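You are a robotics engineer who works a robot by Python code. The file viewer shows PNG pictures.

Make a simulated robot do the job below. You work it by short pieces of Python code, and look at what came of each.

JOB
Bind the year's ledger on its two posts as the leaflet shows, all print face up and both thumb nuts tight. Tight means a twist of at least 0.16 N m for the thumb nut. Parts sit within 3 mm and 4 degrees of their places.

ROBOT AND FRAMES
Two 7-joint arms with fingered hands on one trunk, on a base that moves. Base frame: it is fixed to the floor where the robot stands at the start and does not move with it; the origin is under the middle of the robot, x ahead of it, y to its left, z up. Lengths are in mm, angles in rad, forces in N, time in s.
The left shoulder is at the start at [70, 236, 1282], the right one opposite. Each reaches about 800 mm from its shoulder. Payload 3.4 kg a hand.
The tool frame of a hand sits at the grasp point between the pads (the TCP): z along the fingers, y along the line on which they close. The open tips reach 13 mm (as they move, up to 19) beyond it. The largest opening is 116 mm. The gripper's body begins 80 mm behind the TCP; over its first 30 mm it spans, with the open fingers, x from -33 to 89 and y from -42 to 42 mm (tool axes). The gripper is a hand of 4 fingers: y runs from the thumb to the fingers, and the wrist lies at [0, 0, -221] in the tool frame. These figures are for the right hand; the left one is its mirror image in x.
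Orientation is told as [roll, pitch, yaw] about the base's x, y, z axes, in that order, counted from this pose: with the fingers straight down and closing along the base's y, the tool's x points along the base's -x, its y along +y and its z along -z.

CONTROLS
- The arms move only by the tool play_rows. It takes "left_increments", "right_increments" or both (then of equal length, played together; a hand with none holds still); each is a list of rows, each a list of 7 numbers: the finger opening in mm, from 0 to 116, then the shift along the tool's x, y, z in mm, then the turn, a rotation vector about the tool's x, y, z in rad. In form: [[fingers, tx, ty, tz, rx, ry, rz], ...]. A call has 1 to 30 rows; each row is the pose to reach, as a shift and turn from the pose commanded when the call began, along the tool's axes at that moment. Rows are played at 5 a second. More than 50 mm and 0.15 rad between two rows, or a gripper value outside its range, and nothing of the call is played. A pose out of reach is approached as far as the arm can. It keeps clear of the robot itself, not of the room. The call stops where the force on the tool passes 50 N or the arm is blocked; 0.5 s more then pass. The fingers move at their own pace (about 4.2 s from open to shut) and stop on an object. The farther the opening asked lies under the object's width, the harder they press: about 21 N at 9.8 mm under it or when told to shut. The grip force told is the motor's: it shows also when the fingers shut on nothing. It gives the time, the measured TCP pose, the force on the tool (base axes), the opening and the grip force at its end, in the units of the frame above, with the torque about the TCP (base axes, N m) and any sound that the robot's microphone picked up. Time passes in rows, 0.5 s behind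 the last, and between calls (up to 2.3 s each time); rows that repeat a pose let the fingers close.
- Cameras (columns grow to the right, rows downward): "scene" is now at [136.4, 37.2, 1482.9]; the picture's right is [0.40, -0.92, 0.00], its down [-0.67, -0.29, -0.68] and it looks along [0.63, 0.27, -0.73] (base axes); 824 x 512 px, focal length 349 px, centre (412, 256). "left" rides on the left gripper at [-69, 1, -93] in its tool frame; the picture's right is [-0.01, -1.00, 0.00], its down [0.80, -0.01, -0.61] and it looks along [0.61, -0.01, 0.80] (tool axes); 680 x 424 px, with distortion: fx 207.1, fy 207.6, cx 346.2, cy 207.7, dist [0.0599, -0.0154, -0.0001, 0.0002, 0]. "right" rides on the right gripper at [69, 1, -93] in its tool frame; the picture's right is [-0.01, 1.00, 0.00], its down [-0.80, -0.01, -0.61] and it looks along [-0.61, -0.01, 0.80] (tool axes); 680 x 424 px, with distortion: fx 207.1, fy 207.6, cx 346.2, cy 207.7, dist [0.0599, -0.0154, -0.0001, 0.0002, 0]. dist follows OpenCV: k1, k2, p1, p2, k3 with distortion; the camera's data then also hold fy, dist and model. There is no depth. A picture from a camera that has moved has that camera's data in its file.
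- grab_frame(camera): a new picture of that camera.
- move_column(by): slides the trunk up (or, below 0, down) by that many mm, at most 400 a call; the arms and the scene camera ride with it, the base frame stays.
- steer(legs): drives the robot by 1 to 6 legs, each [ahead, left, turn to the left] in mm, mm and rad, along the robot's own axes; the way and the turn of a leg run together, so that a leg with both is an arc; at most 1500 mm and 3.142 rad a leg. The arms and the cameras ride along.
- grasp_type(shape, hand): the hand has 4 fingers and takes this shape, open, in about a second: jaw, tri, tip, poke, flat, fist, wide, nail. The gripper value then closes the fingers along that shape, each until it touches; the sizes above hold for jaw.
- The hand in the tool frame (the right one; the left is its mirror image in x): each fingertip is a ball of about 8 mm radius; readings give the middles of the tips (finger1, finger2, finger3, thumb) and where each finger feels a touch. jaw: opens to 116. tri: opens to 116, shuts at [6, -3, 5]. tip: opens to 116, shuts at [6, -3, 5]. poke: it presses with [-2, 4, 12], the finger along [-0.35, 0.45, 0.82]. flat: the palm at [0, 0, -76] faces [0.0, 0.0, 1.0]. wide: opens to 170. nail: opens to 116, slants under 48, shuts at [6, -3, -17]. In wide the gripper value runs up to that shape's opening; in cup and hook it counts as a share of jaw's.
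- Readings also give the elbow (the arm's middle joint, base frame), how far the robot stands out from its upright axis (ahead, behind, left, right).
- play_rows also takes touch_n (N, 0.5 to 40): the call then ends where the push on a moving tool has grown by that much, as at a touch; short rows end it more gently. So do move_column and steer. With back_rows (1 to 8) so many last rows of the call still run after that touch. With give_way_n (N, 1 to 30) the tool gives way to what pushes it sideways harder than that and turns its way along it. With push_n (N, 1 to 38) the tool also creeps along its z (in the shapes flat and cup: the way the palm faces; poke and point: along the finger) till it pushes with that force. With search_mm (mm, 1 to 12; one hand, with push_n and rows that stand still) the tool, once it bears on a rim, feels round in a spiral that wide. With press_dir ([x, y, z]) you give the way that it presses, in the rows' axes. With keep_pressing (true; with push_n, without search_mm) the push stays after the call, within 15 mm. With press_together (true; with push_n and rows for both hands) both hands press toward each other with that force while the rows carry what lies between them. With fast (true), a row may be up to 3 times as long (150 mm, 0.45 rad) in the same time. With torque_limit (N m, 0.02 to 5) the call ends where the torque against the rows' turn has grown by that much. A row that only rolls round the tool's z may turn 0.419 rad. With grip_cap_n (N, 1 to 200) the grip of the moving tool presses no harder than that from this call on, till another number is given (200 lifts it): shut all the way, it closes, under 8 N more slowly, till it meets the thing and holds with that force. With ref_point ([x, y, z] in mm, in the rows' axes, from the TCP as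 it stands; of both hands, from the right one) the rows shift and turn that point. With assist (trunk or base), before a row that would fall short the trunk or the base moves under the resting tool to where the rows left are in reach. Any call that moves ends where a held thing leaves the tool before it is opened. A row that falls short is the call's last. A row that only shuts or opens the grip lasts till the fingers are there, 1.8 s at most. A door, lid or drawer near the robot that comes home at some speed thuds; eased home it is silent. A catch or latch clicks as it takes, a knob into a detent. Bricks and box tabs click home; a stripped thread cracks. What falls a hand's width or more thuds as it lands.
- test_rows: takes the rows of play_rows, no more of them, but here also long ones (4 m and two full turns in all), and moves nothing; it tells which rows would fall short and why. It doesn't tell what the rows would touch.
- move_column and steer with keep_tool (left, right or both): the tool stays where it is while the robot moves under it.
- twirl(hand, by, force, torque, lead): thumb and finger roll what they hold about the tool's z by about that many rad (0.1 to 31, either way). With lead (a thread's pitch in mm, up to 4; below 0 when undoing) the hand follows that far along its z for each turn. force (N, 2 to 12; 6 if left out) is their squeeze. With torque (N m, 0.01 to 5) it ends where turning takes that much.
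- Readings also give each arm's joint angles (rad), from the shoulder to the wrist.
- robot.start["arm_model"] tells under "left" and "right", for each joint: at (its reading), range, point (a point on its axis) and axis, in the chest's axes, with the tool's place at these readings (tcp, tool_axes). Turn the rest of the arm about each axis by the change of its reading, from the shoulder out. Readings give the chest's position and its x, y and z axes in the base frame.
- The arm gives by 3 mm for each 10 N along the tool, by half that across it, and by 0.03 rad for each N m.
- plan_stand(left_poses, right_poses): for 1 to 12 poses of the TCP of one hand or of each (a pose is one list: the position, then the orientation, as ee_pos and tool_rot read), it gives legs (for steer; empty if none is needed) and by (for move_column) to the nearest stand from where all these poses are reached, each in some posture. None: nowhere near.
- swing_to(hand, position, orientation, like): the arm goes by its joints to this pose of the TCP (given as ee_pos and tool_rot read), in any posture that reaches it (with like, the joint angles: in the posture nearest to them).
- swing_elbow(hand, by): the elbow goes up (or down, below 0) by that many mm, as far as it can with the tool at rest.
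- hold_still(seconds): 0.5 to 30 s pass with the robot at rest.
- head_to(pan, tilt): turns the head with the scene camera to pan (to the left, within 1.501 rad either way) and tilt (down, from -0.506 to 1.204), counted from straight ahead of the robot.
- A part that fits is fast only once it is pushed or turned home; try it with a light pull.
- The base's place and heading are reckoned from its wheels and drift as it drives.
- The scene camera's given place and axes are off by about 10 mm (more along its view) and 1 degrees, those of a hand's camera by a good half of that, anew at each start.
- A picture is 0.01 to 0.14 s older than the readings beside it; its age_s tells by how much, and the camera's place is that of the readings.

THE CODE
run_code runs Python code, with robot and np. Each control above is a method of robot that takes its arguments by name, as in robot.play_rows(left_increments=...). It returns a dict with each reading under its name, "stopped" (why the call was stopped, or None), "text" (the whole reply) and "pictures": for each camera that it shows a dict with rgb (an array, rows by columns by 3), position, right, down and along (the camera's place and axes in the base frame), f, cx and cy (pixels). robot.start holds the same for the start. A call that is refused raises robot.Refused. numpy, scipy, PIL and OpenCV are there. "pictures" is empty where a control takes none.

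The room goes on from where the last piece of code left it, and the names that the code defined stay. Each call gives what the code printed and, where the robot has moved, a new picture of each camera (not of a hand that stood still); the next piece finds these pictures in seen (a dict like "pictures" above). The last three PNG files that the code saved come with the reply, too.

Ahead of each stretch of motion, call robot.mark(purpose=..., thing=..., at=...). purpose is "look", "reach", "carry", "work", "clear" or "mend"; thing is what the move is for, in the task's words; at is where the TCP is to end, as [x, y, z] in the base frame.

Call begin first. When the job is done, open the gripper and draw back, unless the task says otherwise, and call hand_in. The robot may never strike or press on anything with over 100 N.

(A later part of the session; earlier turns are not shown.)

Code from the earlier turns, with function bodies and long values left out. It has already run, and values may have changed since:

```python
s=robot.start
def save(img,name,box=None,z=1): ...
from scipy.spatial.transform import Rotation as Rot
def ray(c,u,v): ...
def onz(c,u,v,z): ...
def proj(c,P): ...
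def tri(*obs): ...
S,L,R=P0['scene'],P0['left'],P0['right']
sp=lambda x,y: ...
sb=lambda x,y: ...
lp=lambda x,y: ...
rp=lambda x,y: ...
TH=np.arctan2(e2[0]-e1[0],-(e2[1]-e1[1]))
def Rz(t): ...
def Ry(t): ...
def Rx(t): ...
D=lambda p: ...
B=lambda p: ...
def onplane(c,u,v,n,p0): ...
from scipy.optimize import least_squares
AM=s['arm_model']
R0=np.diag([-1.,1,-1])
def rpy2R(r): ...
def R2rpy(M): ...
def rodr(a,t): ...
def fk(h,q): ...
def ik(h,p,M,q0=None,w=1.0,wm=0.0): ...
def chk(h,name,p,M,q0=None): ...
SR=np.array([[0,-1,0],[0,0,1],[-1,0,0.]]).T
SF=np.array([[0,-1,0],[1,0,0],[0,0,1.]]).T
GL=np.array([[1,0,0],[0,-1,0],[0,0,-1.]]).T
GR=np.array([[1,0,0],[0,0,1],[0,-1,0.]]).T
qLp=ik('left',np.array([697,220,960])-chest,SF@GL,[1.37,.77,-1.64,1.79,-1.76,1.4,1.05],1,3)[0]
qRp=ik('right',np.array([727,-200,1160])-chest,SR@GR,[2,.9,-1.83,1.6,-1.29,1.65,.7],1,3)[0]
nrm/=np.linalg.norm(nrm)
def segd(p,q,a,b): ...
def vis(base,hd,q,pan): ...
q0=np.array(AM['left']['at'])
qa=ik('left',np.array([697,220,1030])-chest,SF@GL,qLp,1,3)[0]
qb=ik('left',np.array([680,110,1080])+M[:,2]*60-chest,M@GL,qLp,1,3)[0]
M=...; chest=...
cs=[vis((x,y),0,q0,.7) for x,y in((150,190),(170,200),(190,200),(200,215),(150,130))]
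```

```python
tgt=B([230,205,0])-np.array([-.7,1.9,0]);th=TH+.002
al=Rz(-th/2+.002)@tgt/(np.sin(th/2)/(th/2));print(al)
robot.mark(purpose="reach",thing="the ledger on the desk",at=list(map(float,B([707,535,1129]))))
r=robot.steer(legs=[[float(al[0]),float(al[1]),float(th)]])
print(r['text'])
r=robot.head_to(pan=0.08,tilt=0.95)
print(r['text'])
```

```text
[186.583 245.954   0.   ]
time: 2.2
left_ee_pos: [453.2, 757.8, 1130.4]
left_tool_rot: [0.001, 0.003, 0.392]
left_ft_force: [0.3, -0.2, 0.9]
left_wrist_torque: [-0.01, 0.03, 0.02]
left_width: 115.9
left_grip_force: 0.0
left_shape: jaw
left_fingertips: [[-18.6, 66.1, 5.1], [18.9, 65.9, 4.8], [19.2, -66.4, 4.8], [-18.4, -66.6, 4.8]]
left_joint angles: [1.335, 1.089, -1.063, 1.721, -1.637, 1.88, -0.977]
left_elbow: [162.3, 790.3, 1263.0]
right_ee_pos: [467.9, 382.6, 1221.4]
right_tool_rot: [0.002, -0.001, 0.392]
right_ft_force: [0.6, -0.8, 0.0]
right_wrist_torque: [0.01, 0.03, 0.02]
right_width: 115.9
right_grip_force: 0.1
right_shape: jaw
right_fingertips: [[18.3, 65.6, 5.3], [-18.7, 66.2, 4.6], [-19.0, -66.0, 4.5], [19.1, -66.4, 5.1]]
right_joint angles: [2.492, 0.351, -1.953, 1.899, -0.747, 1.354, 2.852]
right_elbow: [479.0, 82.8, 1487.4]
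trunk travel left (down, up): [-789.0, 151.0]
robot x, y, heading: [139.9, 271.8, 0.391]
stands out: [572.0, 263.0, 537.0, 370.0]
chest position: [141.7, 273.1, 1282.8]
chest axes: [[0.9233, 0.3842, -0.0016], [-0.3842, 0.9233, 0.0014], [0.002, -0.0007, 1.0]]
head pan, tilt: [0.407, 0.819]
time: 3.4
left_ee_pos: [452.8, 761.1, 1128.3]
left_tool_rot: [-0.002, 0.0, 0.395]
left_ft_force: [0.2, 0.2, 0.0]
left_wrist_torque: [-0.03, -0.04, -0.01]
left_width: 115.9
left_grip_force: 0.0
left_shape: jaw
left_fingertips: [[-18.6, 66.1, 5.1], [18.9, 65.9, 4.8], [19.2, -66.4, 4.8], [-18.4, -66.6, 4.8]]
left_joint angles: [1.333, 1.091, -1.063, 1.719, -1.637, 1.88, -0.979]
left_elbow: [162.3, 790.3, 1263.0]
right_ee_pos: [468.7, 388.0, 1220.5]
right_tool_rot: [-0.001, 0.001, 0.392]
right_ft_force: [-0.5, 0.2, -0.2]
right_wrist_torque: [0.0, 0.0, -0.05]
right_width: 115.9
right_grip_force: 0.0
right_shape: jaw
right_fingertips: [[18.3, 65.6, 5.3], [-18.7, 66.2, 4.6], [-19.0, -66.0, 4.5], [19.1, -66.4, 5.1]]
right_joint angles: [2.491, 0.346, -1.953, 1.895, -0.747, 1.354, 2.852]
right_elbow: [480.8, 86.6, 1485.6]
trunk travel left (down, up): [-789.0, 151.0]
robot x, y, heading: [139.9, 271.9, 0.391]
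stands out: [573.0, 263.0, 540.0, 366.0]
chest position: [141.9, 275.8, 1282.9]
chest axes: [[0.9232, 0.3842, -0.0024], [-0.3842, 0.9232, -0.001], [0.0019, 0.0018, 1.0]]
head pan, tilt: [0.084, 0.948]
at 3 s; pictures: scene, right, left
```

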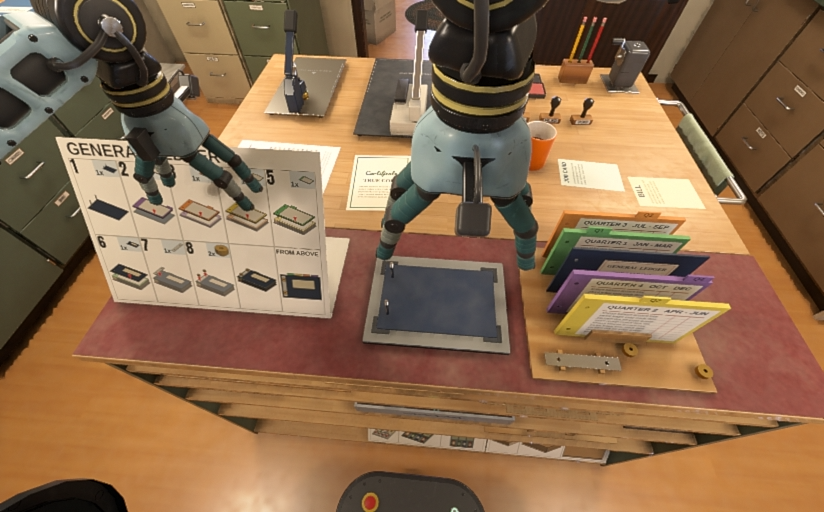

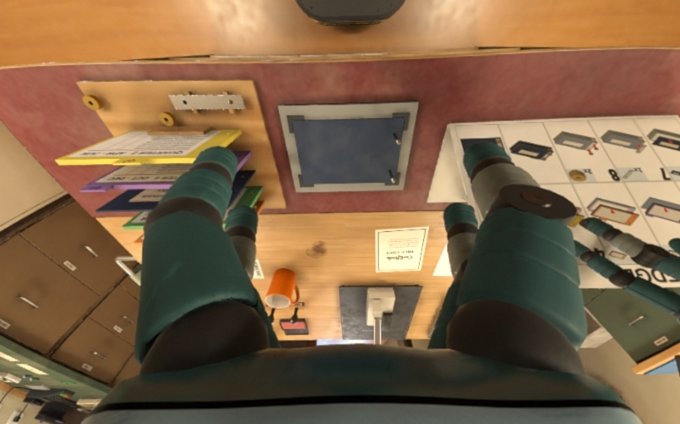

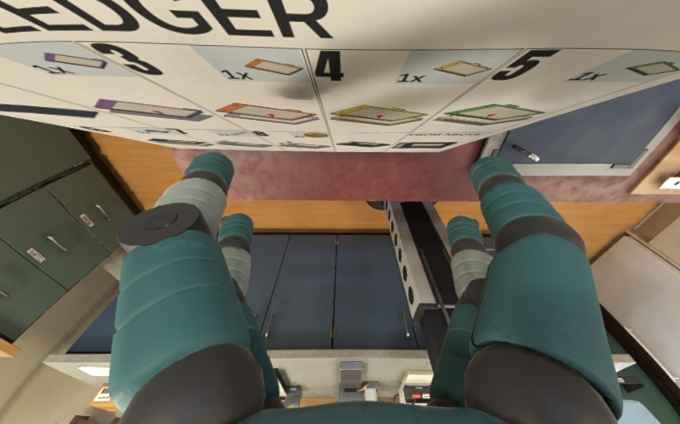

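```python
def grab(cam,n=4):
    cs=[]
    for i in range(n):
        g=robot.grab_frame(camera=cam); c=g['pictures'][cam]; cs.append(c)
    c=dict(cs[-1]); c['rgb']=np.mean([k['rgb'] for k in cs],0).round().astype(np.uint8); c['g']={k:v for k,v in g.items() if k!='pictures'}
    return c
S1,L1,R1=grab('scene',8),grab('left'),grab('right')
print(S1['g']);print({k:v for k,v in S1.items() if k not in('rgb','g')})
save(S1['rgb'],'a.png',(50,130,350,325),5)
save(S1['rgb'],'b.png',(510,195,750,400),5)
save(S1['rgb'],'c.png',(350,240,530,365),7)
```

```text
{'stopped': None, 'text': 'taken', 'taken': ''}
{'position': array([ 260.8,  332.5, 1471.8]), 'right': array([ 0.459, -0.888,  0.001]), 'down': array([-0.722, -0.374, -0.582]), 'along': array([ 0.517,  0.267, -0.813]), 'f': 348.7, 'cx': 412.0, 'cy': 256.0, 'age_s': 0.1}
at 3 s; pictures: a.png, b.png, c.png
```

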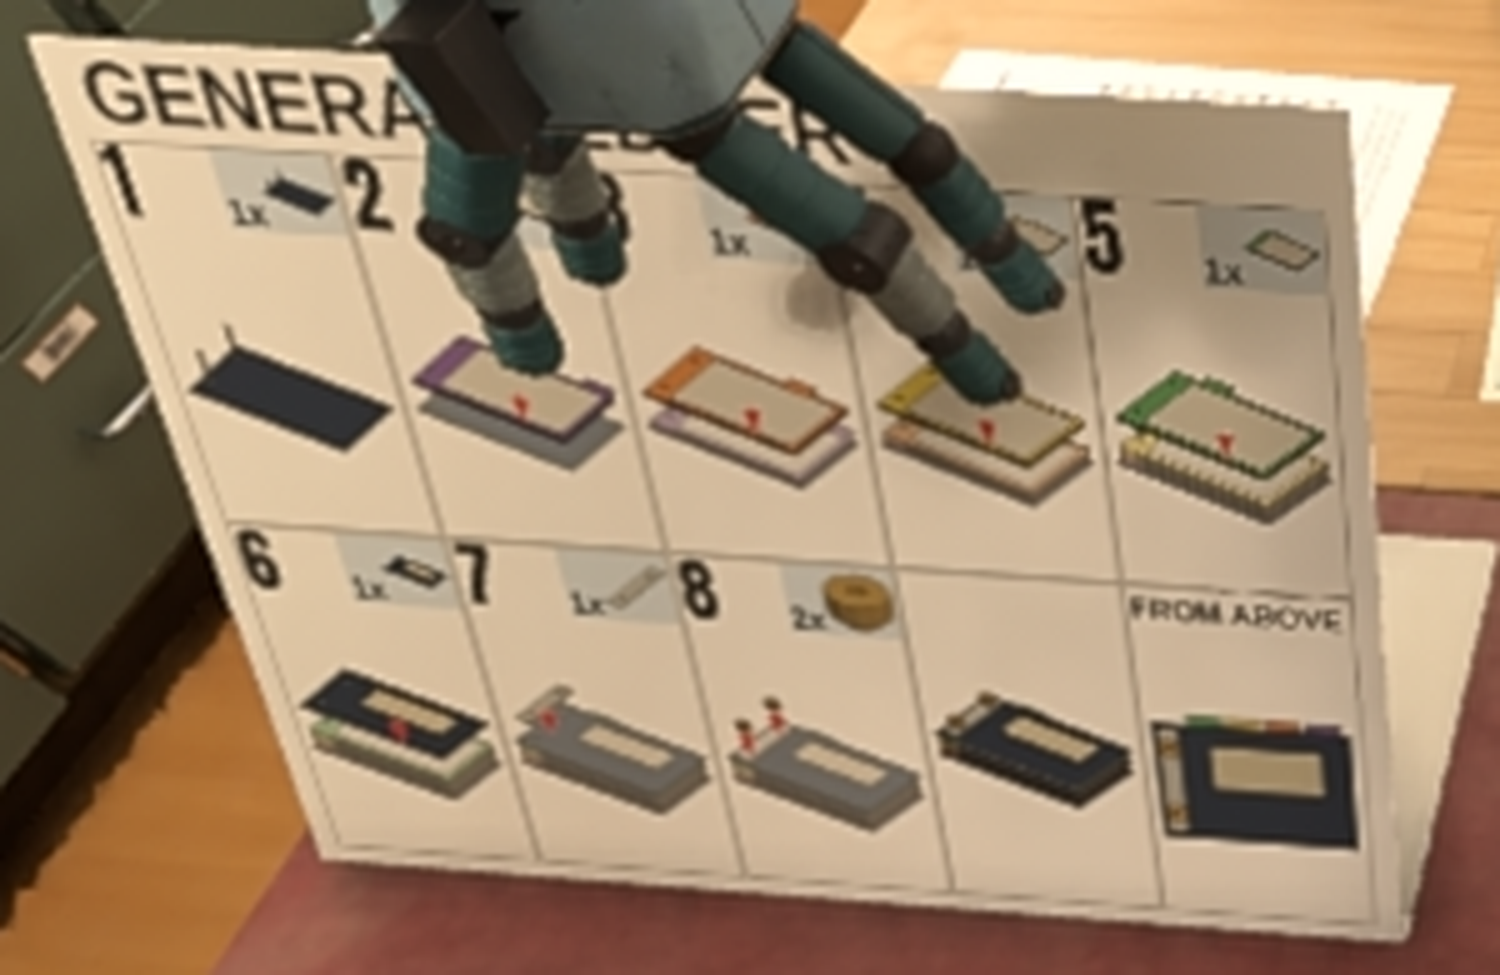

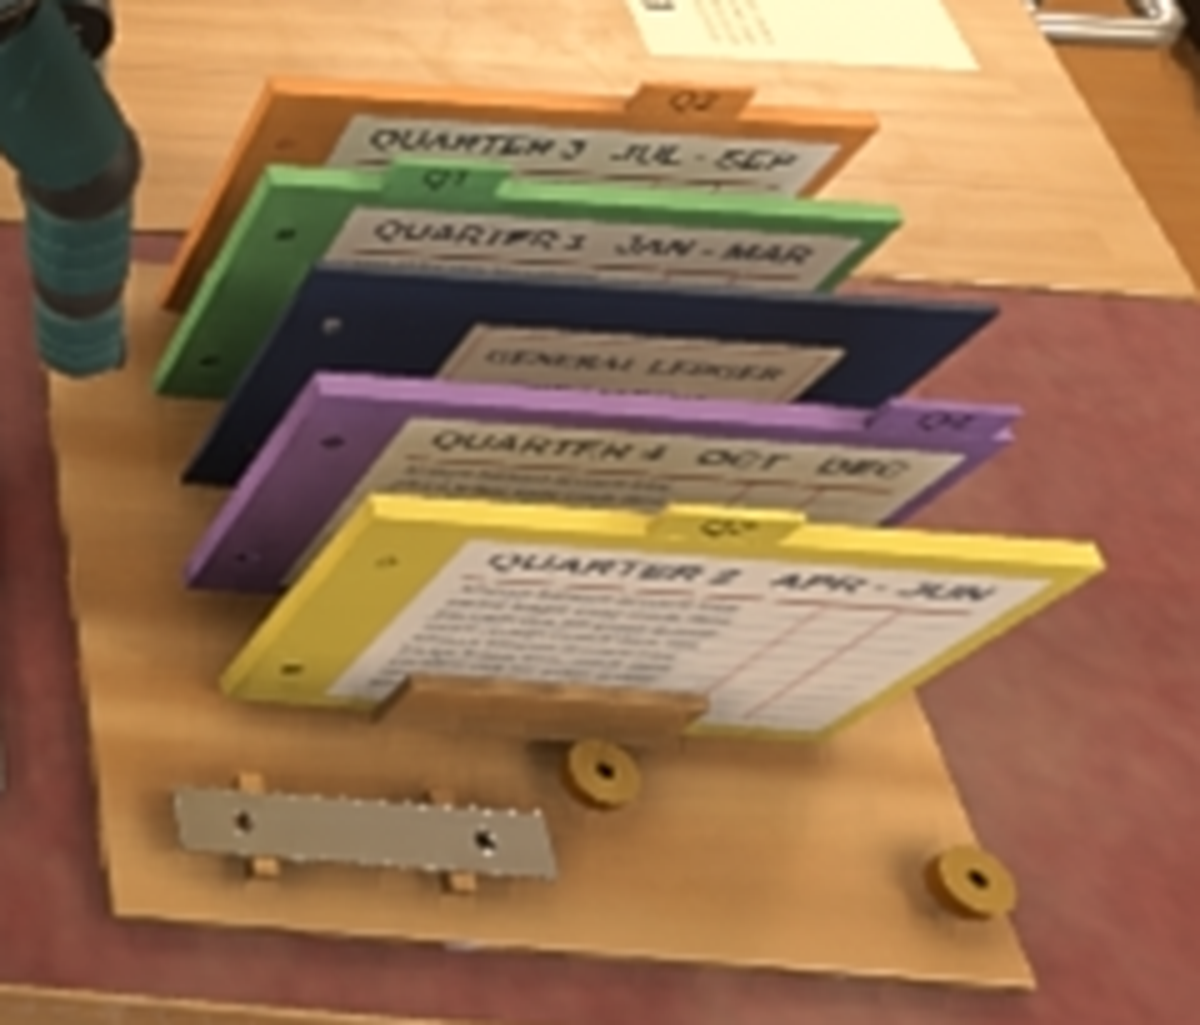

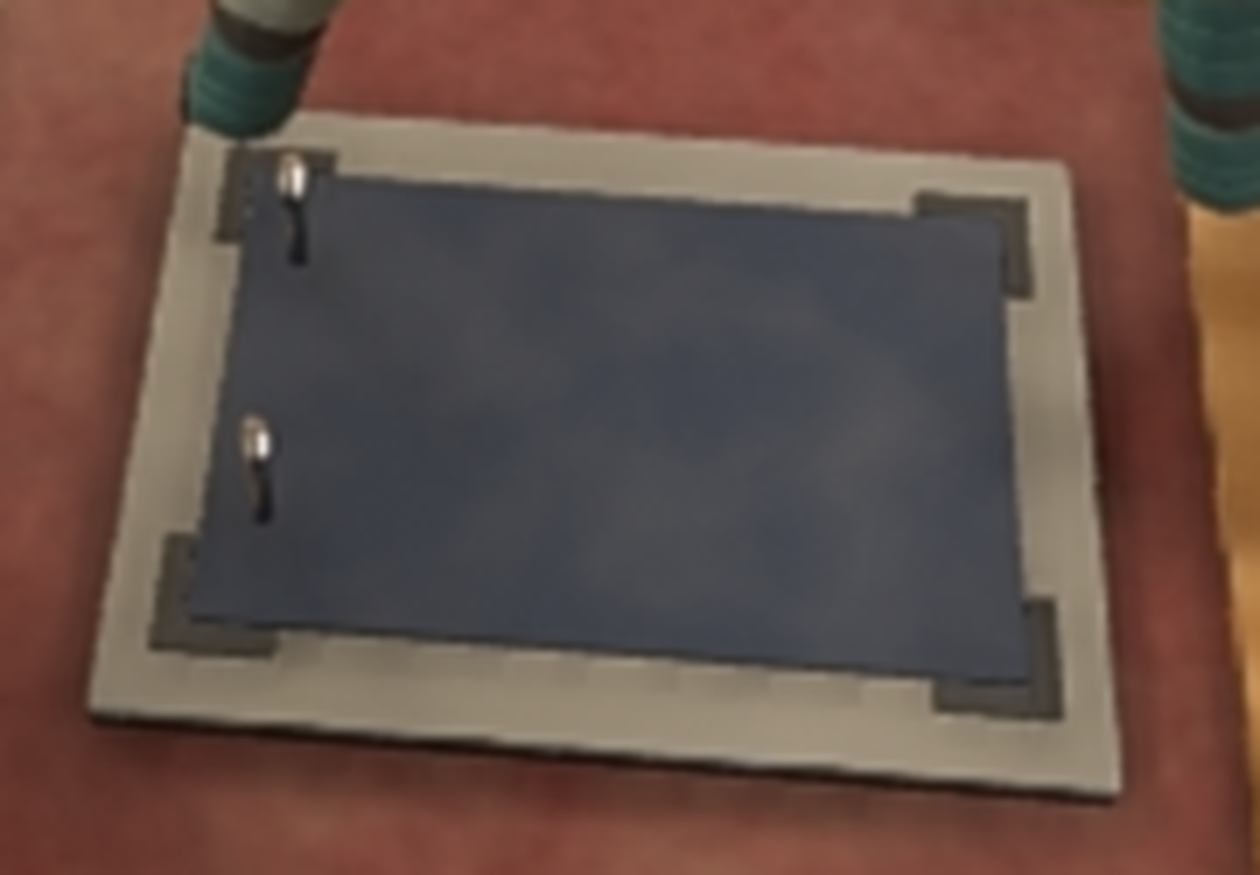

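```python
save(R1['rgb'],'a.png',(40,65,300,245),6)
save(R1['rgb'],'b.png',(265,90,465,215),7)
save(L1['rgb'],'c.png',(470,70,680,210),6)
```

```text
at 3 s; pictures: a.png, b.png, c.png
```

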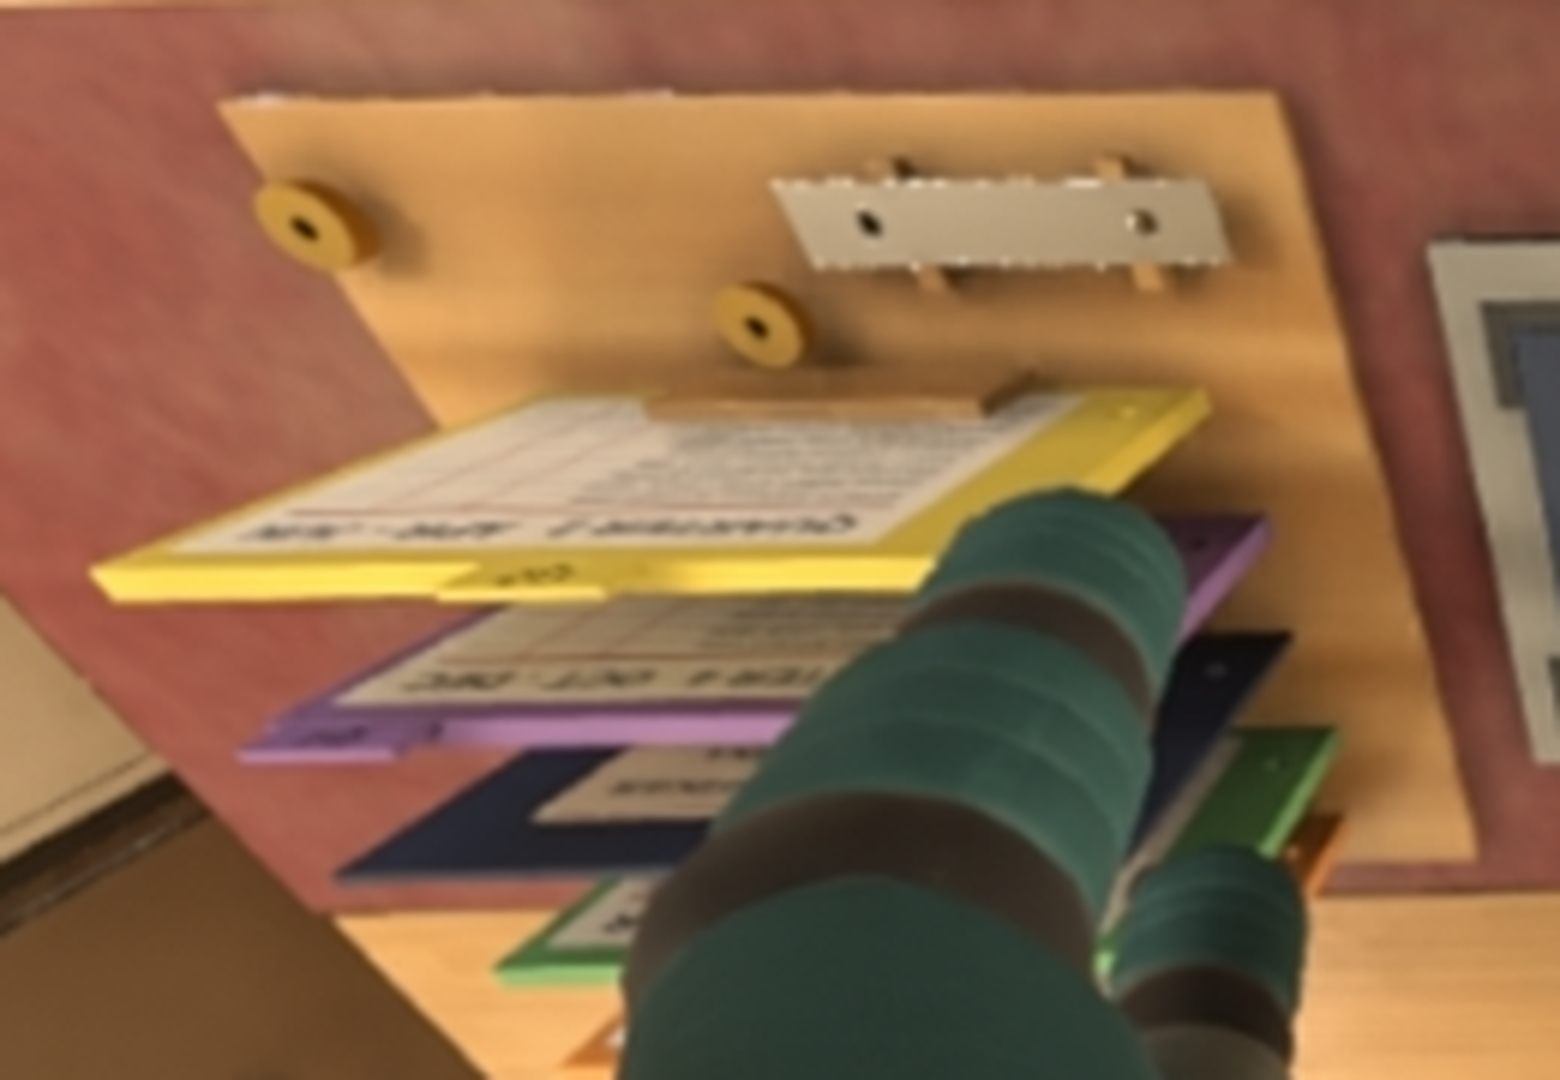

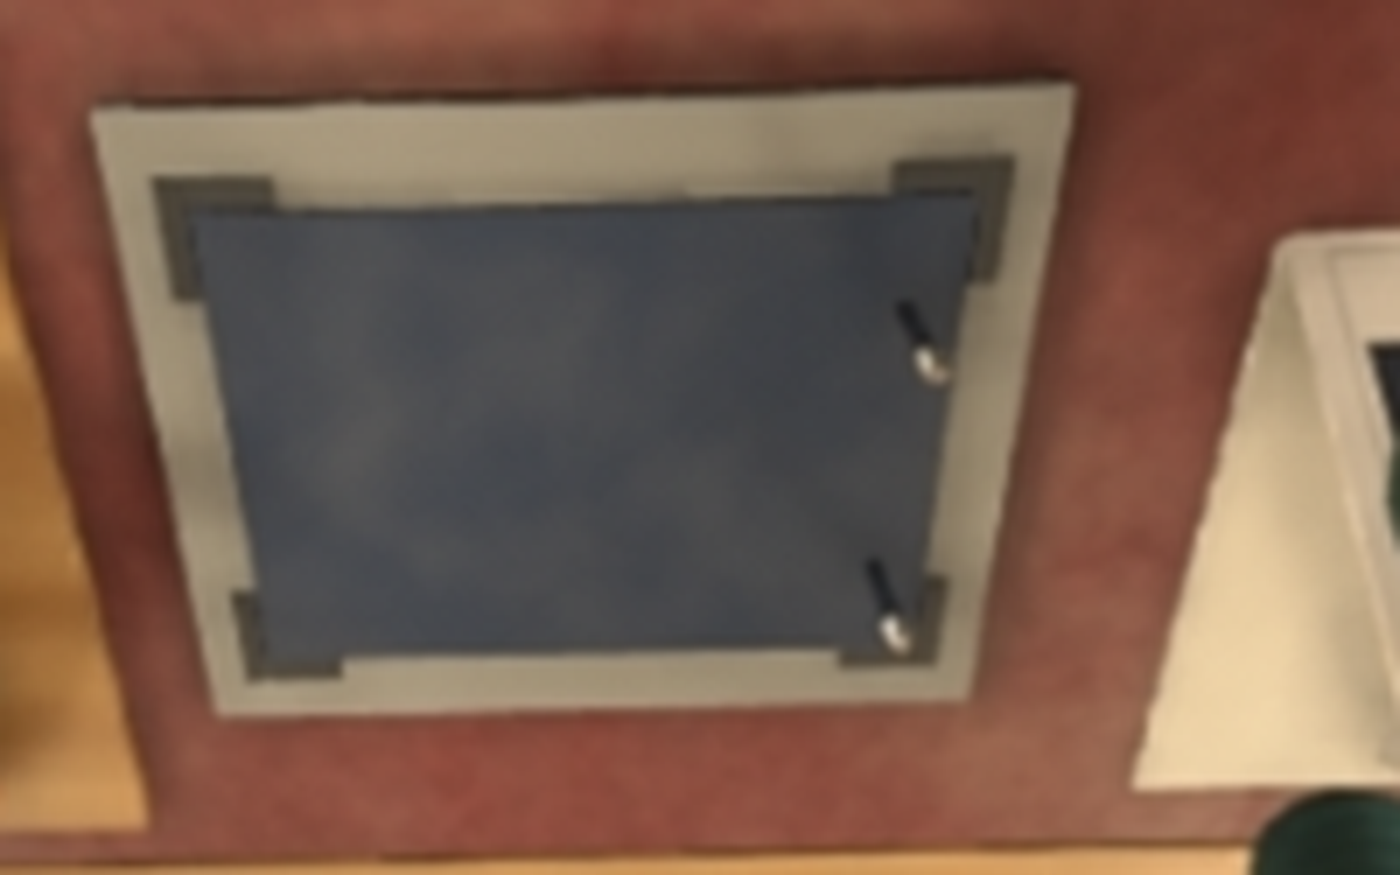

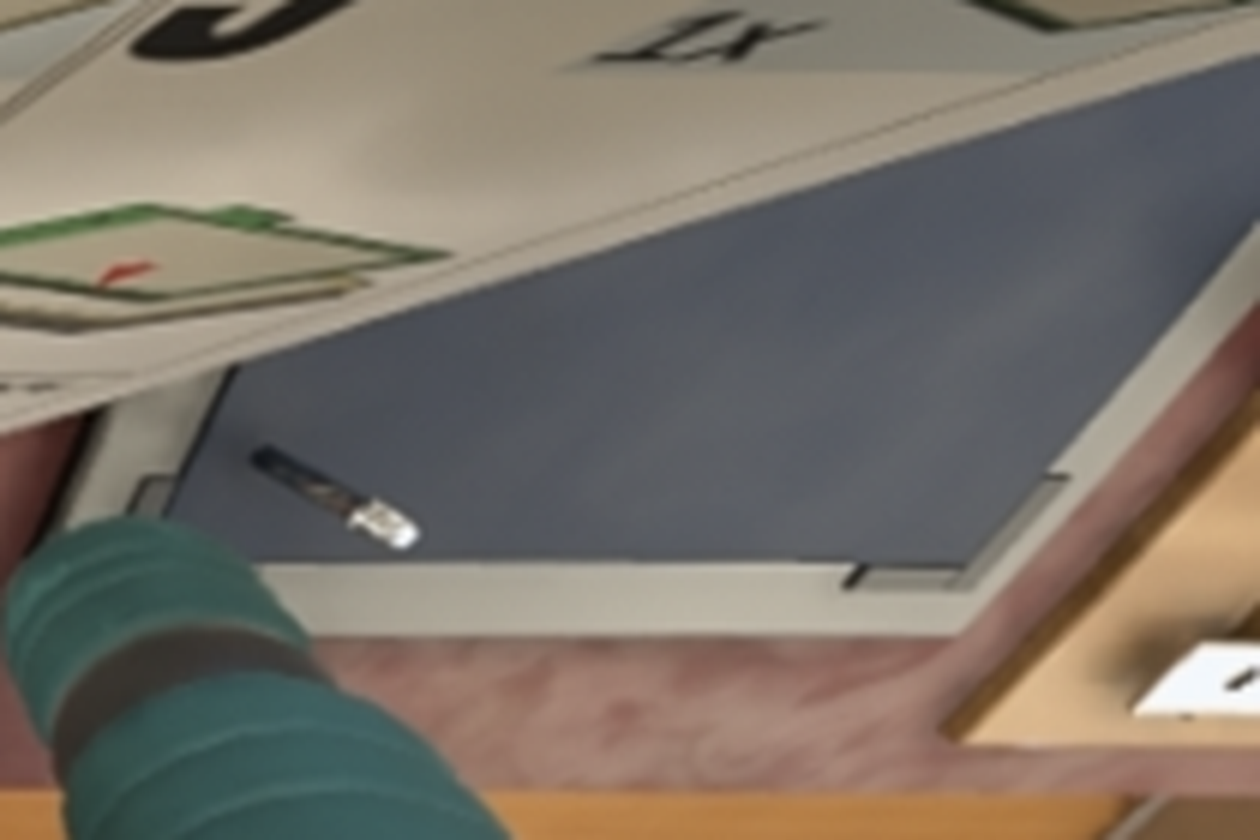

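```python
def toD(c):
    d=dict(c)
    for k in('position','right','down','along'): d[k]=D(c[k])
    return d
FR={}  # name -> (cam kind, camera in desk frame, stand)
for n,k,c,st in(('S0','scene',S,0),('L0','left',L,0),('R0','right',R,0),('S1','scene',S1,1),('L1','left',L1,1),('R1','right',R1,1)): FR[n]=(k,toD(c),st)
OBS=[]
def add(fr,box,z,pts,sig=.5):
    for n,(x,y) in pts.items(): OBS.append((fr,n,box[0]+x/z-.5,box[1]+y/z-.5,sig))
add('S0',(240,200),6,dict(jFL=(133,535),jFR=(853,549),jBR=(885,187),jBL=(270,181),cFL=(207,478),cFR=(797,487),pn0=(274,414),pn1=(239,324),pf0=(325,264),pf1=(295,176)))
add('S0',(380,150),5,dict(tFL=(87,787),tFR=(802,795),tBL=(107,348),n1=(481,661),n2=(760,717),b1=(191,710),b2=(379,712),q2TR=(744,426),q2TL=(207,420),q2h2=(236,598),q2h1=(242,467),q4TR=(698,349),q4TL=(188,346),cvTR=(708,270),cvTL=(201,267),q1TL=(190,221),q1TR=(660,226),q3TL=(206,162),q3TR=(660,167)))
add('L0',(0,0),4,dict(jFL=(908,535),cFL=(902,452),pn0=(872,339),pn1=(797,357),pf0=(650,10)))
add('L0',(0,0),1,dict(b1=(466,31)))
add('R0',(320,110),4,dict(jFL=(1215,88),pn0=(1102,217),pn1=(1197,262),pf0=(1067,334),pf1=(1152,383),tFL=(550,245),tFR=(75,410),n1=(289,424),n2=(112,448),b1=(487,323),b2=(350,369),q2TR=(191,634),q2h2=(474,412),cvTR=(238,725)))
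add('S1',(510,195),5,dict(tFL=(113,912),tFR=(1036,987),n1=(605,770),n2=(978,879),b1=(243,821),b2=(485,839),q2TR=(1106,566),q2TL=(371,514),q2h1=(387,562),q2h2=(291,669),q4TL=(317,392),q4TR=(1015,438),q4h1=(333,442),q4h2=(246,557),cvTR=(998,311),cvTL=(316,265),cvh1=(332,325),q1TL=(272,184),q1TR=(902,222),q1h2=(209,361),q3TL=(274,92),q3TR=(879,128)))
add('S1',(350,240),7,dict(jFL=(88,708),jFR=(1122,791),jBR=(1069,163),cFL=(190,613),cFR=(1029,678),cBR=(1000,222),pn0=(264,512),pn1=(254,424),pf0=(298,256),pf1=(291,160)))
add('R1',(40,65),6,dict(tFL=(1276,93),tFR=(218,104),tBL=(1478,860),n1=(757,327),n2=(304,228),b1=(1142,222),b2=(869,222),q2TR=(90,571),q2h2=(1127,412),q4TR=(268,724),q4h2=(1198,543),cvTR=(333,877),q1TR=(495,969),q1h2=(1271,765),q3TR=(560,1064)))
add('R1',(265,90),7,dict(jFL=(1076,85),jFR=(91,109),jBR=(217,716),jBL=(971,699),cFL=(974,198),cFR=(193,217),pn0=(906,308),pn1=(936,375),pf0=(874,566),pf1=(900,646)))
add('L1',(470,70),6,dict(pn0=(264,458),pn1=(405,535),jFR=(958,636),tFL=(958,744)))
CAL={k:np.zeros(6) for k in('scene','left','right')};ODO=np.zeros(3);PT={}
def cor(c,k,cal=None,odo=None,ex=None):
    x=(CAL[k] if cal is None else cal)
    if ex is not None: x=x+ex
    M=np.stack([c['right'],c['down'],c['along']],1);p=c['position']+M@x[:3];M=M@Rot.from_rotvec(x[3:]).as_matrix()
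    if odo is not None: Q=Rz(odo[2]);p=Q@p+[odo[0],odo[1],0];M=Q@M
    d=dict(c);d['position']=p;d['right'],d['down'],d['along']=M.T;return d
SAMEZ=[['jFL','jFR','jBR','jBL'],['cFL','cFR','cBR','pn0','pf0'],['pn1','pf1'],['tFL','tFR','tBL'],['n1','n2'],['b1','b2'],['q2TR','q2TL','q4TR','q4TL','q1TR','q1TL','q3TR','q3TL'],['cvTR','cvTL']]
EX={}
def ba(verbose=True):
    global ODO
    names=sorted({o[1] for o in OBS});names=[n for n in names if sum(o[1]==n for o in OBS)>1]
    for n in names:
        if n not in PT: PT[n]=tri(*[(FR[o[0]][1],o[2],o[3]) for o in OBS if o[1]==n])[0]
    ks=list(CAL);fs=[f for f in FR if any(o[0]==f and o[1] in names for o in OBS)];ix={n:i for i,n in enumerate(names)};nf=len(fs)
    ob={f:([ix[o[1]] for o in OBS if o[0]==f and o[1] in ix],np.array([o[2:] for o in OBS if o[0]==f and o[1] in ix])) for f in fs}
    def F(x,det=False):
        cal=x[:18].reshape(3,6);odo=x[18:21];ex=x[21:21+6*nf].reshape(nf,6);P=x[21+6*nf:].reshape(-1,3);r=[]
        for j,f in enumerate(fs):
            k,c,st=FR[f];cc=cor(c,k,cal[ks.index(k)],odo if st==0 else None,ex[j]);i,uv=ob[f]
            e=(proj(cc,P[i])-uv[:,:2])
            if det: print(f,'rms %.2f'%np.sqrt((e**2).mean()),[(names[a],e[b].round(1)) for b,a in enumerate(i) if np.abs(e[b]).max()>1.3])
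            r.append((e/uv[:,2:]).ravel())
        r+=[(cal/np.array([[7,7,12,.012,.012,.012],[4,4,7,.007,.007,.007],[4,4,7,.007,.007,.007]])).ravel(),odo/[8,8,.01],(ex/[.3,.3,.3,.001,.001,.001]).ravel()]
        for g in SAMEZ:
            z=P[[ix[n] for n in g if n in ix],2];r.append((z-z.mean())/.3)
        for a,b in(('pn0','pn1'),('pf0','pf1')): r.append((P[ix[a],:2]-P[ix[b],:2])/.2)
        return np.concatenate(r)
    x0=np.r_[np.concatenate([CAL[k] for k in ks]),ODO,np.zeros(6*nf),np.concatenate([PT[n] for n in names])]
    o=least_squares(F,x0,x_scale='jac',loss='soft_l1',f_scale=2,max_nfev=25);x=o.x
    for i,k in enumerate(ks): CAL[k]=x[6*i:6*i+6]
    ODO=x[18:21]
    for j,f in enumerate(fs): EX[f]=x[21+6*j:27+6*j]
    sd=np.sqrt(np.diag(np.linalg.inv(o.jac.T@o.jac)))
    for n in names: PT[n]=x[21+6*nf:].reshape(-1,3)[ix[n]]
    if verbose:
        F(x,True)
        for i,k in enumerate(ks): print(k,CAL[k],sd[6*i:6*i+6])
        print(ODO)
        for n in names: print(n,PT[n].round(1),sd[21+6*nf:].reshape(-1,3)[ix[n]].round(1))
ba()
```

```text
S0 rms 0.25 []
L0 rms 0.53 []
R0 rms 0.28 []
S1 rms 0.17 []
L1 rms 0.15 []
R1 rms 0.25 []
scene [ 3.549 -3.132 -3.825  0.006  0.001 -0.003] [3.293 3.513 4.22  0.004 0.004 0.004]
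left [-1.953  0.78   7.368  0.002  0.004 -0.001] [3.121 3.549 3.868 0.005 0.003 0.004]
right [ 0.332  1.585  1.583 -0.006 -0.002  0.01 ] [2.781 3.125 3.33  0.004 0.003 0.004]
[4.638 0.801 0.004]
b1 [592.8 -26.4 902. ] [3.3 4.  4.8]
b2 [ 593.3 -105.4  902. ] [3.5 4.6 4.8]
cFL [625.3 286.7 898.3] [3.  2.6 4.7]
cFR [625.7  74.2 898.2] [3.3 3.5 4.7]
cvTL [ 730.6  -27.9 1029.6] [3.9 4.3 4.4]
cvTR [ 731.  -240.8 1029.6] [4.3 5.9 4.4]
jBL [789.5 310.9 892. ] [4.3 3.  4.8]
jBR [790.2  51.8 892. ] [4.4 3.8 4.8]
jFL [601.2 309.1 892. ] [3.  2.6 4.8]
jFR [601.   51.5 892. ] [3.2 3.6 4.8]
n1 [ 621.3 -152.   902.1] [3.7 5.  4.9]
n2 [ 593.8 -264.7  902.1] [4.  5.9 4.9]
pf0 [734.6 271.7 898.3] [3.6 2.7 4.7]
pf1 [734.6 271.7 946.1] [3.6 2.7 4.5]
pn0 [655.2 271.2 898.3] [3.1 2.6 4.7]
pn1 [655.3 271.  945.9] [3.1 2.6 4.5]
q1TL [ 769.9  -22.9 1023.4] [4.1 4.3 4.3]
q1TR [ 771.3 -229.7 1023.4] [4.5 5.9 4.3]
q1h2 [759.6 -29.2 934.2] [ 8.   6.4 11. ]
q2TL [ 642.7  -30.3 1023.4] [3.4 4.2 4.3]
q2TR [ 643.3 -239.3 1023.4] [3.9 5.8 4.3]
q2h1 [641.9 -45.  997.7] [3.7 4.4 4.8]
q2h2 [643.4 -45.3 915.7] [3.6 4.2 4.9]
q3TL [ 813.3  -30.5 1023.4] [4.4 4.4 4.3]
q3TR [ 813.6 -237.4 1023.4] [4.8 6.  4.3]
q4TL [ 685.6  -22.5 1023.4] [3.6 4.2 4.3]
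q4TR [ 686.6 -230.8 1023.5] [4.  5.8 4.3]
q4h2 [683.1 -34.7 921. ] [5.  5.3 8.2]
tBL [840.5  18.2 888.4] [4.9 4.1 4.9]
tFL [563.   16.7 888.4] [3.2 3.7 4.9]
tFR [ 564.3 -279.5  888.4] [4.  6.  4.9]
at 3 s; pictures: none, as the robot has not moved
```

```python
from scipy.spatial.transform import Slerp
from scipy.ndimage import gaussian_filter1d
ST={}
def upd(r):
    ST.update({k:v for k,v in r.items() if k!='pictures'});return r
upd(r)
OPEN={'left':116.,'right':116.}
def pose(h): return D(ST[h+'_ee_pos']),Rz(-TH)@rpy2R(ST[h+'_tool_rot'])
def dense(wps,vl,va,rnd):
    P=np.array([w[0] for w in wps],float);Q=Rot.from_matrix([w[1] for w in wps])
    d=np.maximum(np.linalg.norm(np.diff(P,axis=0),axis=1)/vl,(Q[:-1].inv()*Q[1:]).magnitude()/va)+1e-3
    t=np.r_[0,np.cumsum(d)];ts=np.linspace(0,t[-1],400)
    p=np.stack([np.interp(ts,t,P[:,i]) for i in range(3)],1);q=Slerp(t,Q)(ts).as_quat()
    for i in range(1,len(q)):
        if q[i]@q[i-1]<0:q[i]*=-1
    if len(wps)>2 and rnd>0:
        sg=rnd/t[-1]*400;a=np.c_[p,q];a=np.r_[2*a[0]-a[:0:-1],a,2*a[-1]-a[-2::-1]];a=gaussian_filter1d(a,sg,axis=0)[399:799];p,q=a[:,:3],a[:,3:]
    return ts,p,Rot.from_quat(q)
def prof(n):
    v=np.minimum(1,np.minimum(np.arange(n)+.7,n-np.arange(n)-.3)/2.5);return np.cumsum(v)/v.sum(),v.sum()
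def mkrows(paths,op={},vl=42,va=.135,rnd=.6,nmin=1,start={}):
    dn={h:dense([start.get(h,pose(h))]+list(w),vl,va,rnd) for h,w in paths.items()};T=max(d[0][-1] for d in dn.values())
    n=nmin
    while np.diff(np.r_[0,prof(n)[0]]).max()*T>1:n+=1
    out={}
    for h,(ts,p,q) in dn.items():
        p0,M0=start.get(h,pose(h));tt=np.clip(prof(n)[0]*ts[-1],0,ts[-1]);o=op.get(h,OPEN[h]);rows=[]
        for i,(t,qq) in enumerate(zip(tt,Slerp(ts,q)(tt))):
            pp=np.array([np.interp(t,ts,p[:,j]) for j in range(3)])
            rows.append([float(o((i+1)/n) if callable(o) else o)]+[float(v) for v in np.r_[M0.T@(pp-p0),Rot.from_matrix(M0.T@qq.as_matrix()).as_rotvec()]])
        out[h+'_increments']=rows
    return out
def show(h,tg=None):
    p,M=pose(h);t=''
    if tg is not None: t='err %s %s'%((p-tg[0]).round(1),Rot.from_matrix(M@tg[1].T).as_rotvec().round(3))
    print(h,p.round(1),t,'F',D(ST[h+'_ft_force']).round(1),'T',D(ST[h+'_wrist_torque']).round(2),'w',ST[h+'_width'],'g',ST[h+'_grip_force'])
KNOWN=set(s.keys())
def extra(r):
    e={k:v for k,v in r.items() if k not in KNOWN}
    print('t',r.get('time'),'stopped:',r['stopped'],e)
def go(paths,op={},test=False,vl=42,va=.135,rnd=.6,nmin=1,hold=0,**kw):
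    rows=mkrows(paths,op,vl,va,rnd,nmin)
    for k in rows: rows[k]+= [rows[k][-1]]*hold
    if test:
        print(len(list(rows.values())[0]),'rows',robot.test_rows(**rows)['text']);return
    r=upd(robot.play_rows(**rows,**kw))
    for h in paths: OPEN[h]=rows[h+'_increments'][-1][0];show(h,paths[h][-1])
    extra(r);return r
A=lambda *a:np.array(a,float)
ML=SF@GL;MR=SR@GR
path1={'left':[(A(675,400,1140),Rz(.5)@R0),(A(680,290,1120),Rz(1.15)@R0),(A(695,240,1050),ML)],'right':[(A(690,-188,1090),MR)]}
go(path1,{'right':26},test=True)
```

```text
14 rows every row is in reach
left fingertips at the last pose, as now bent (base frame): [[480.0, 480.0, 1046.0], [494.0, 445.0, 1046.0], [616.0, 495.0, 1046.0], [602.0, 530.0, 1046.0]]
right fingertips at the last pose, as now bent (base frame): [[655.0, 48.0, 1086.0], [640.0, 83.0, 1086.0], [762.0, 134.0, 1086.0], [777.0, 99.0, 1086.0]]
at 3 s; pictures: scene
```

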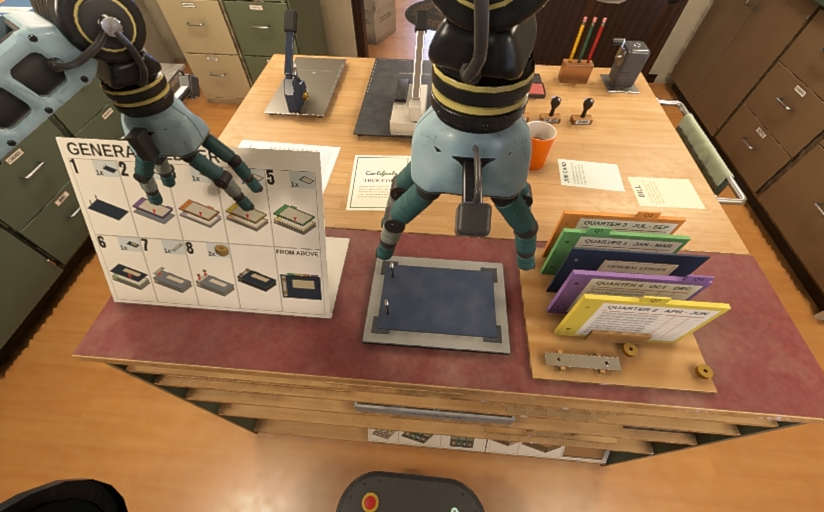

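```python
def mark(p,t,at): robot.mark(purpose=p,thing=t,at=[float(v) for v in B(at)])
mark('reach','quarter 4 section',A(690,-188,1010))
r=go(path1,{'right':26});print(r['text'])
```

```text
left [ 692.8  238.9 1050. ] err [-2.2 -1.1  0. ] [ 0.005 -0.001 -0.005] F [-0.6 -1.3  0.4] T [-0.03 -0.01  0.03] w 115.9 g 0.0
right [ 688.  -187.4 1091.1] err [-2.   0.6  1.1] [0.    0.    0.001] F [-0.3  0.  -0.6] T [ 0.02  0.01 -0.01] w 27.3 g 0.1
t 7.5 stopped: None {"left joints allow a turn about the tool's z of": [4.189, -1.745], "right joints allow a turn about the tool's z of": [2.443, -3.316]}
time: 7.5
left_ee_pos: [547.5, 487.2, 1050.0]
left_tool_rot: [-0.001, -0.005, 1.961]
left_ft_force: [-0.1, -1.4, 0.4]
left_wrist_torque: [-0.02, -0.02, 0.03]
left_width: 115.9
left_grip_force: 0.0
left_shape: jaw
left_fingertips: [[-18.6, 66.1, 5.1], [18.9, 65.9, 4.8], [19.2, -66.4, 4.8], [-18.4, -66.6, 4.8]]
left_joint angles: [1.442, 0.408, -1.447, 1.656, -1.686, 1.655, 1.234]
left_elbow: [322.3, 692.4, 1252.4]
right_ee_pos: [707.1, 91.9, 1091.1]
right_tool_rot: [0.0, 0.0, 1.967]
right_ft_force: [-0.3, -0.1, -0.6]
right_wrist_torque: [0.01, 0.02, -0.01]
right_width: 27.3
right_grip_force: 0.1
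right_shape: jaw
right_fingertips: [[18.7, 20.9, 4.0], [-18.7, 21.3, 4.0], [-19.2, -21.0, 3.9], [19.0, -20.5, 4.3]]
right_joint angles: [2.147, 1.269, -2.147, 1.768, -1.417, 1.517, 0.445]
right_elbow: [479.9, -119.8, 1325.3]
left joints allow a turn about the tool's z of: [4.189, -1.745]
right joints allow a turn about the tool's z of: [2.443, -3.316]
trunk travel left (down, up): [-789.0, 151.0]
robot x, y, heading: [139.9, 271.9, 0.391]
stands out: [536.0, 263.0, 380.0, 559.0]
chest position: [142.4, 272.6, 1281.9]
chest axes: [[0.9232, 0.3842, -0.0027], [-0.3842, 0.9232, 0.0011], [0.0029, 0.0, 1.0]]
head pan, tilt: [0.082, 0.948]
at 8 s; pictures: scene, right, left
```

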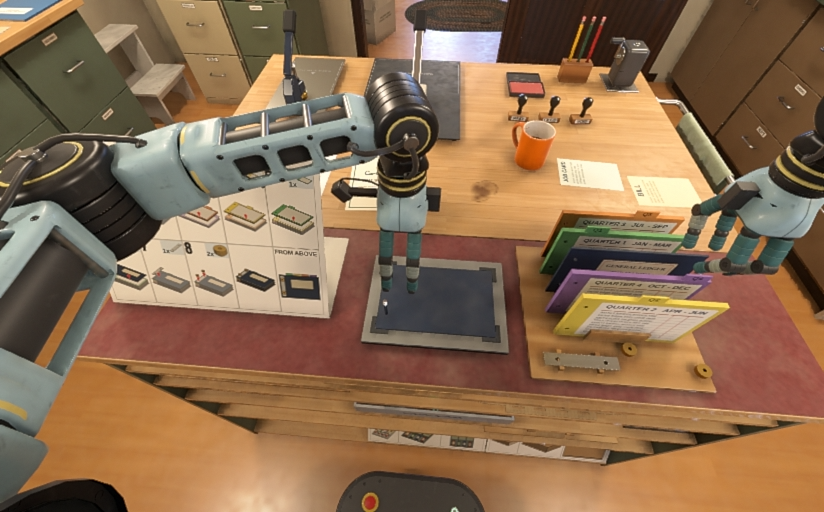

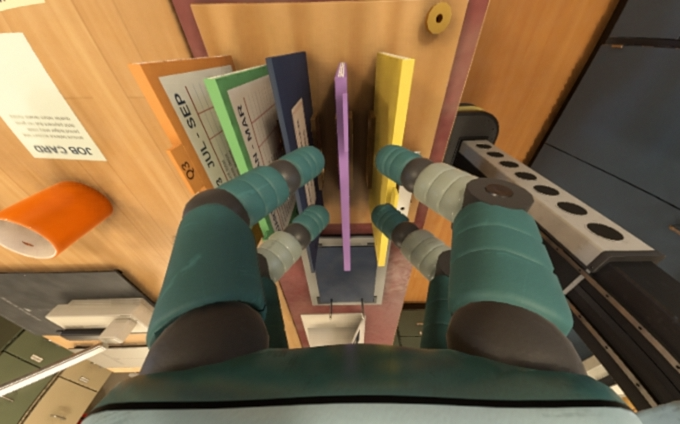

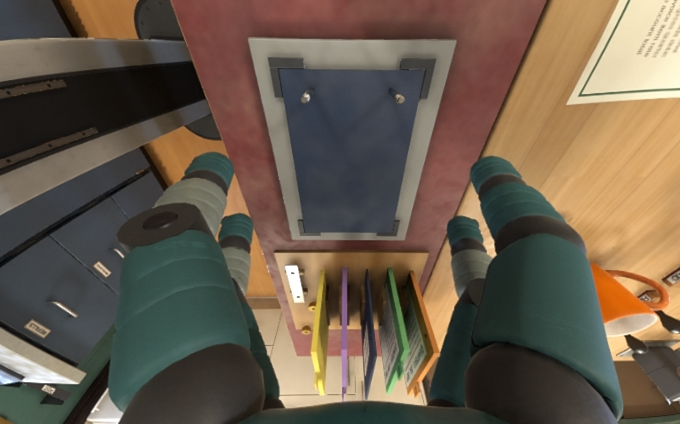

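```python
def cap(name,cam,n=4):
    c=toD(grab(cam,n));c['st']=dict(ST);FR[name]=(cam,c,1);return c
def tpose(c,h): return D(c['st'][h+'_ee_pos']),Rz(-TH)@rpy2R(c['st'][h+'_tool_rot'])
def intool(c,h):
    p,M=tpose(c,h);d=dict(c);d['position']=M.T@(c['position']-p)
    for k in('right','down','along'): d[k]=M.T@c[k]
    return d
S2,L2,R2=cap('S2','scene'),cap('L2','left'),cap('R2','right')
ct=intool(R2,'right');print(ct['position'],ct['right'],ct['down'],ct['along'])
cl=intool(L2,'left');print(cl['position'],cl['right'],cl['down'],cl['along'])
for u,v in((309,162),(287,175),(232,205),(389,162),(412,174),(490,200)): print(onplane(ct,u,v,A(1,0,0),A(19,0,0)))
save(R2['rgb'],'a.png',(110,0,510,330),3.6)
save(L2['rgb'],'b.png',(235,20,475,260),5)
save(L2['rgb'],'c.png',(260,230,460,410),6)
```

```text
[ 68.87   -0.349 -93.6  ] [-0.009  1.    -0.001] [-0.795 -0.008 -0.607] [-0.607 -0.004  0.795]
[-69.053  -1.055 -92.555] [-0.01  -1.     0.002] [ 0.795 -0.009 -0.606] [ 0.606 -0.005  0.795]
[ 19.    -21.318  13.691]
[ 19.    -30.18   -1.141]
[ 19.    -46.408 -25.952]
[19.    22.93  12.765]
[19.    31.986 -1.241]
[ 19.     57.157 -23.958]
at 8 s; pictures: a.png, b.png, c.png
```

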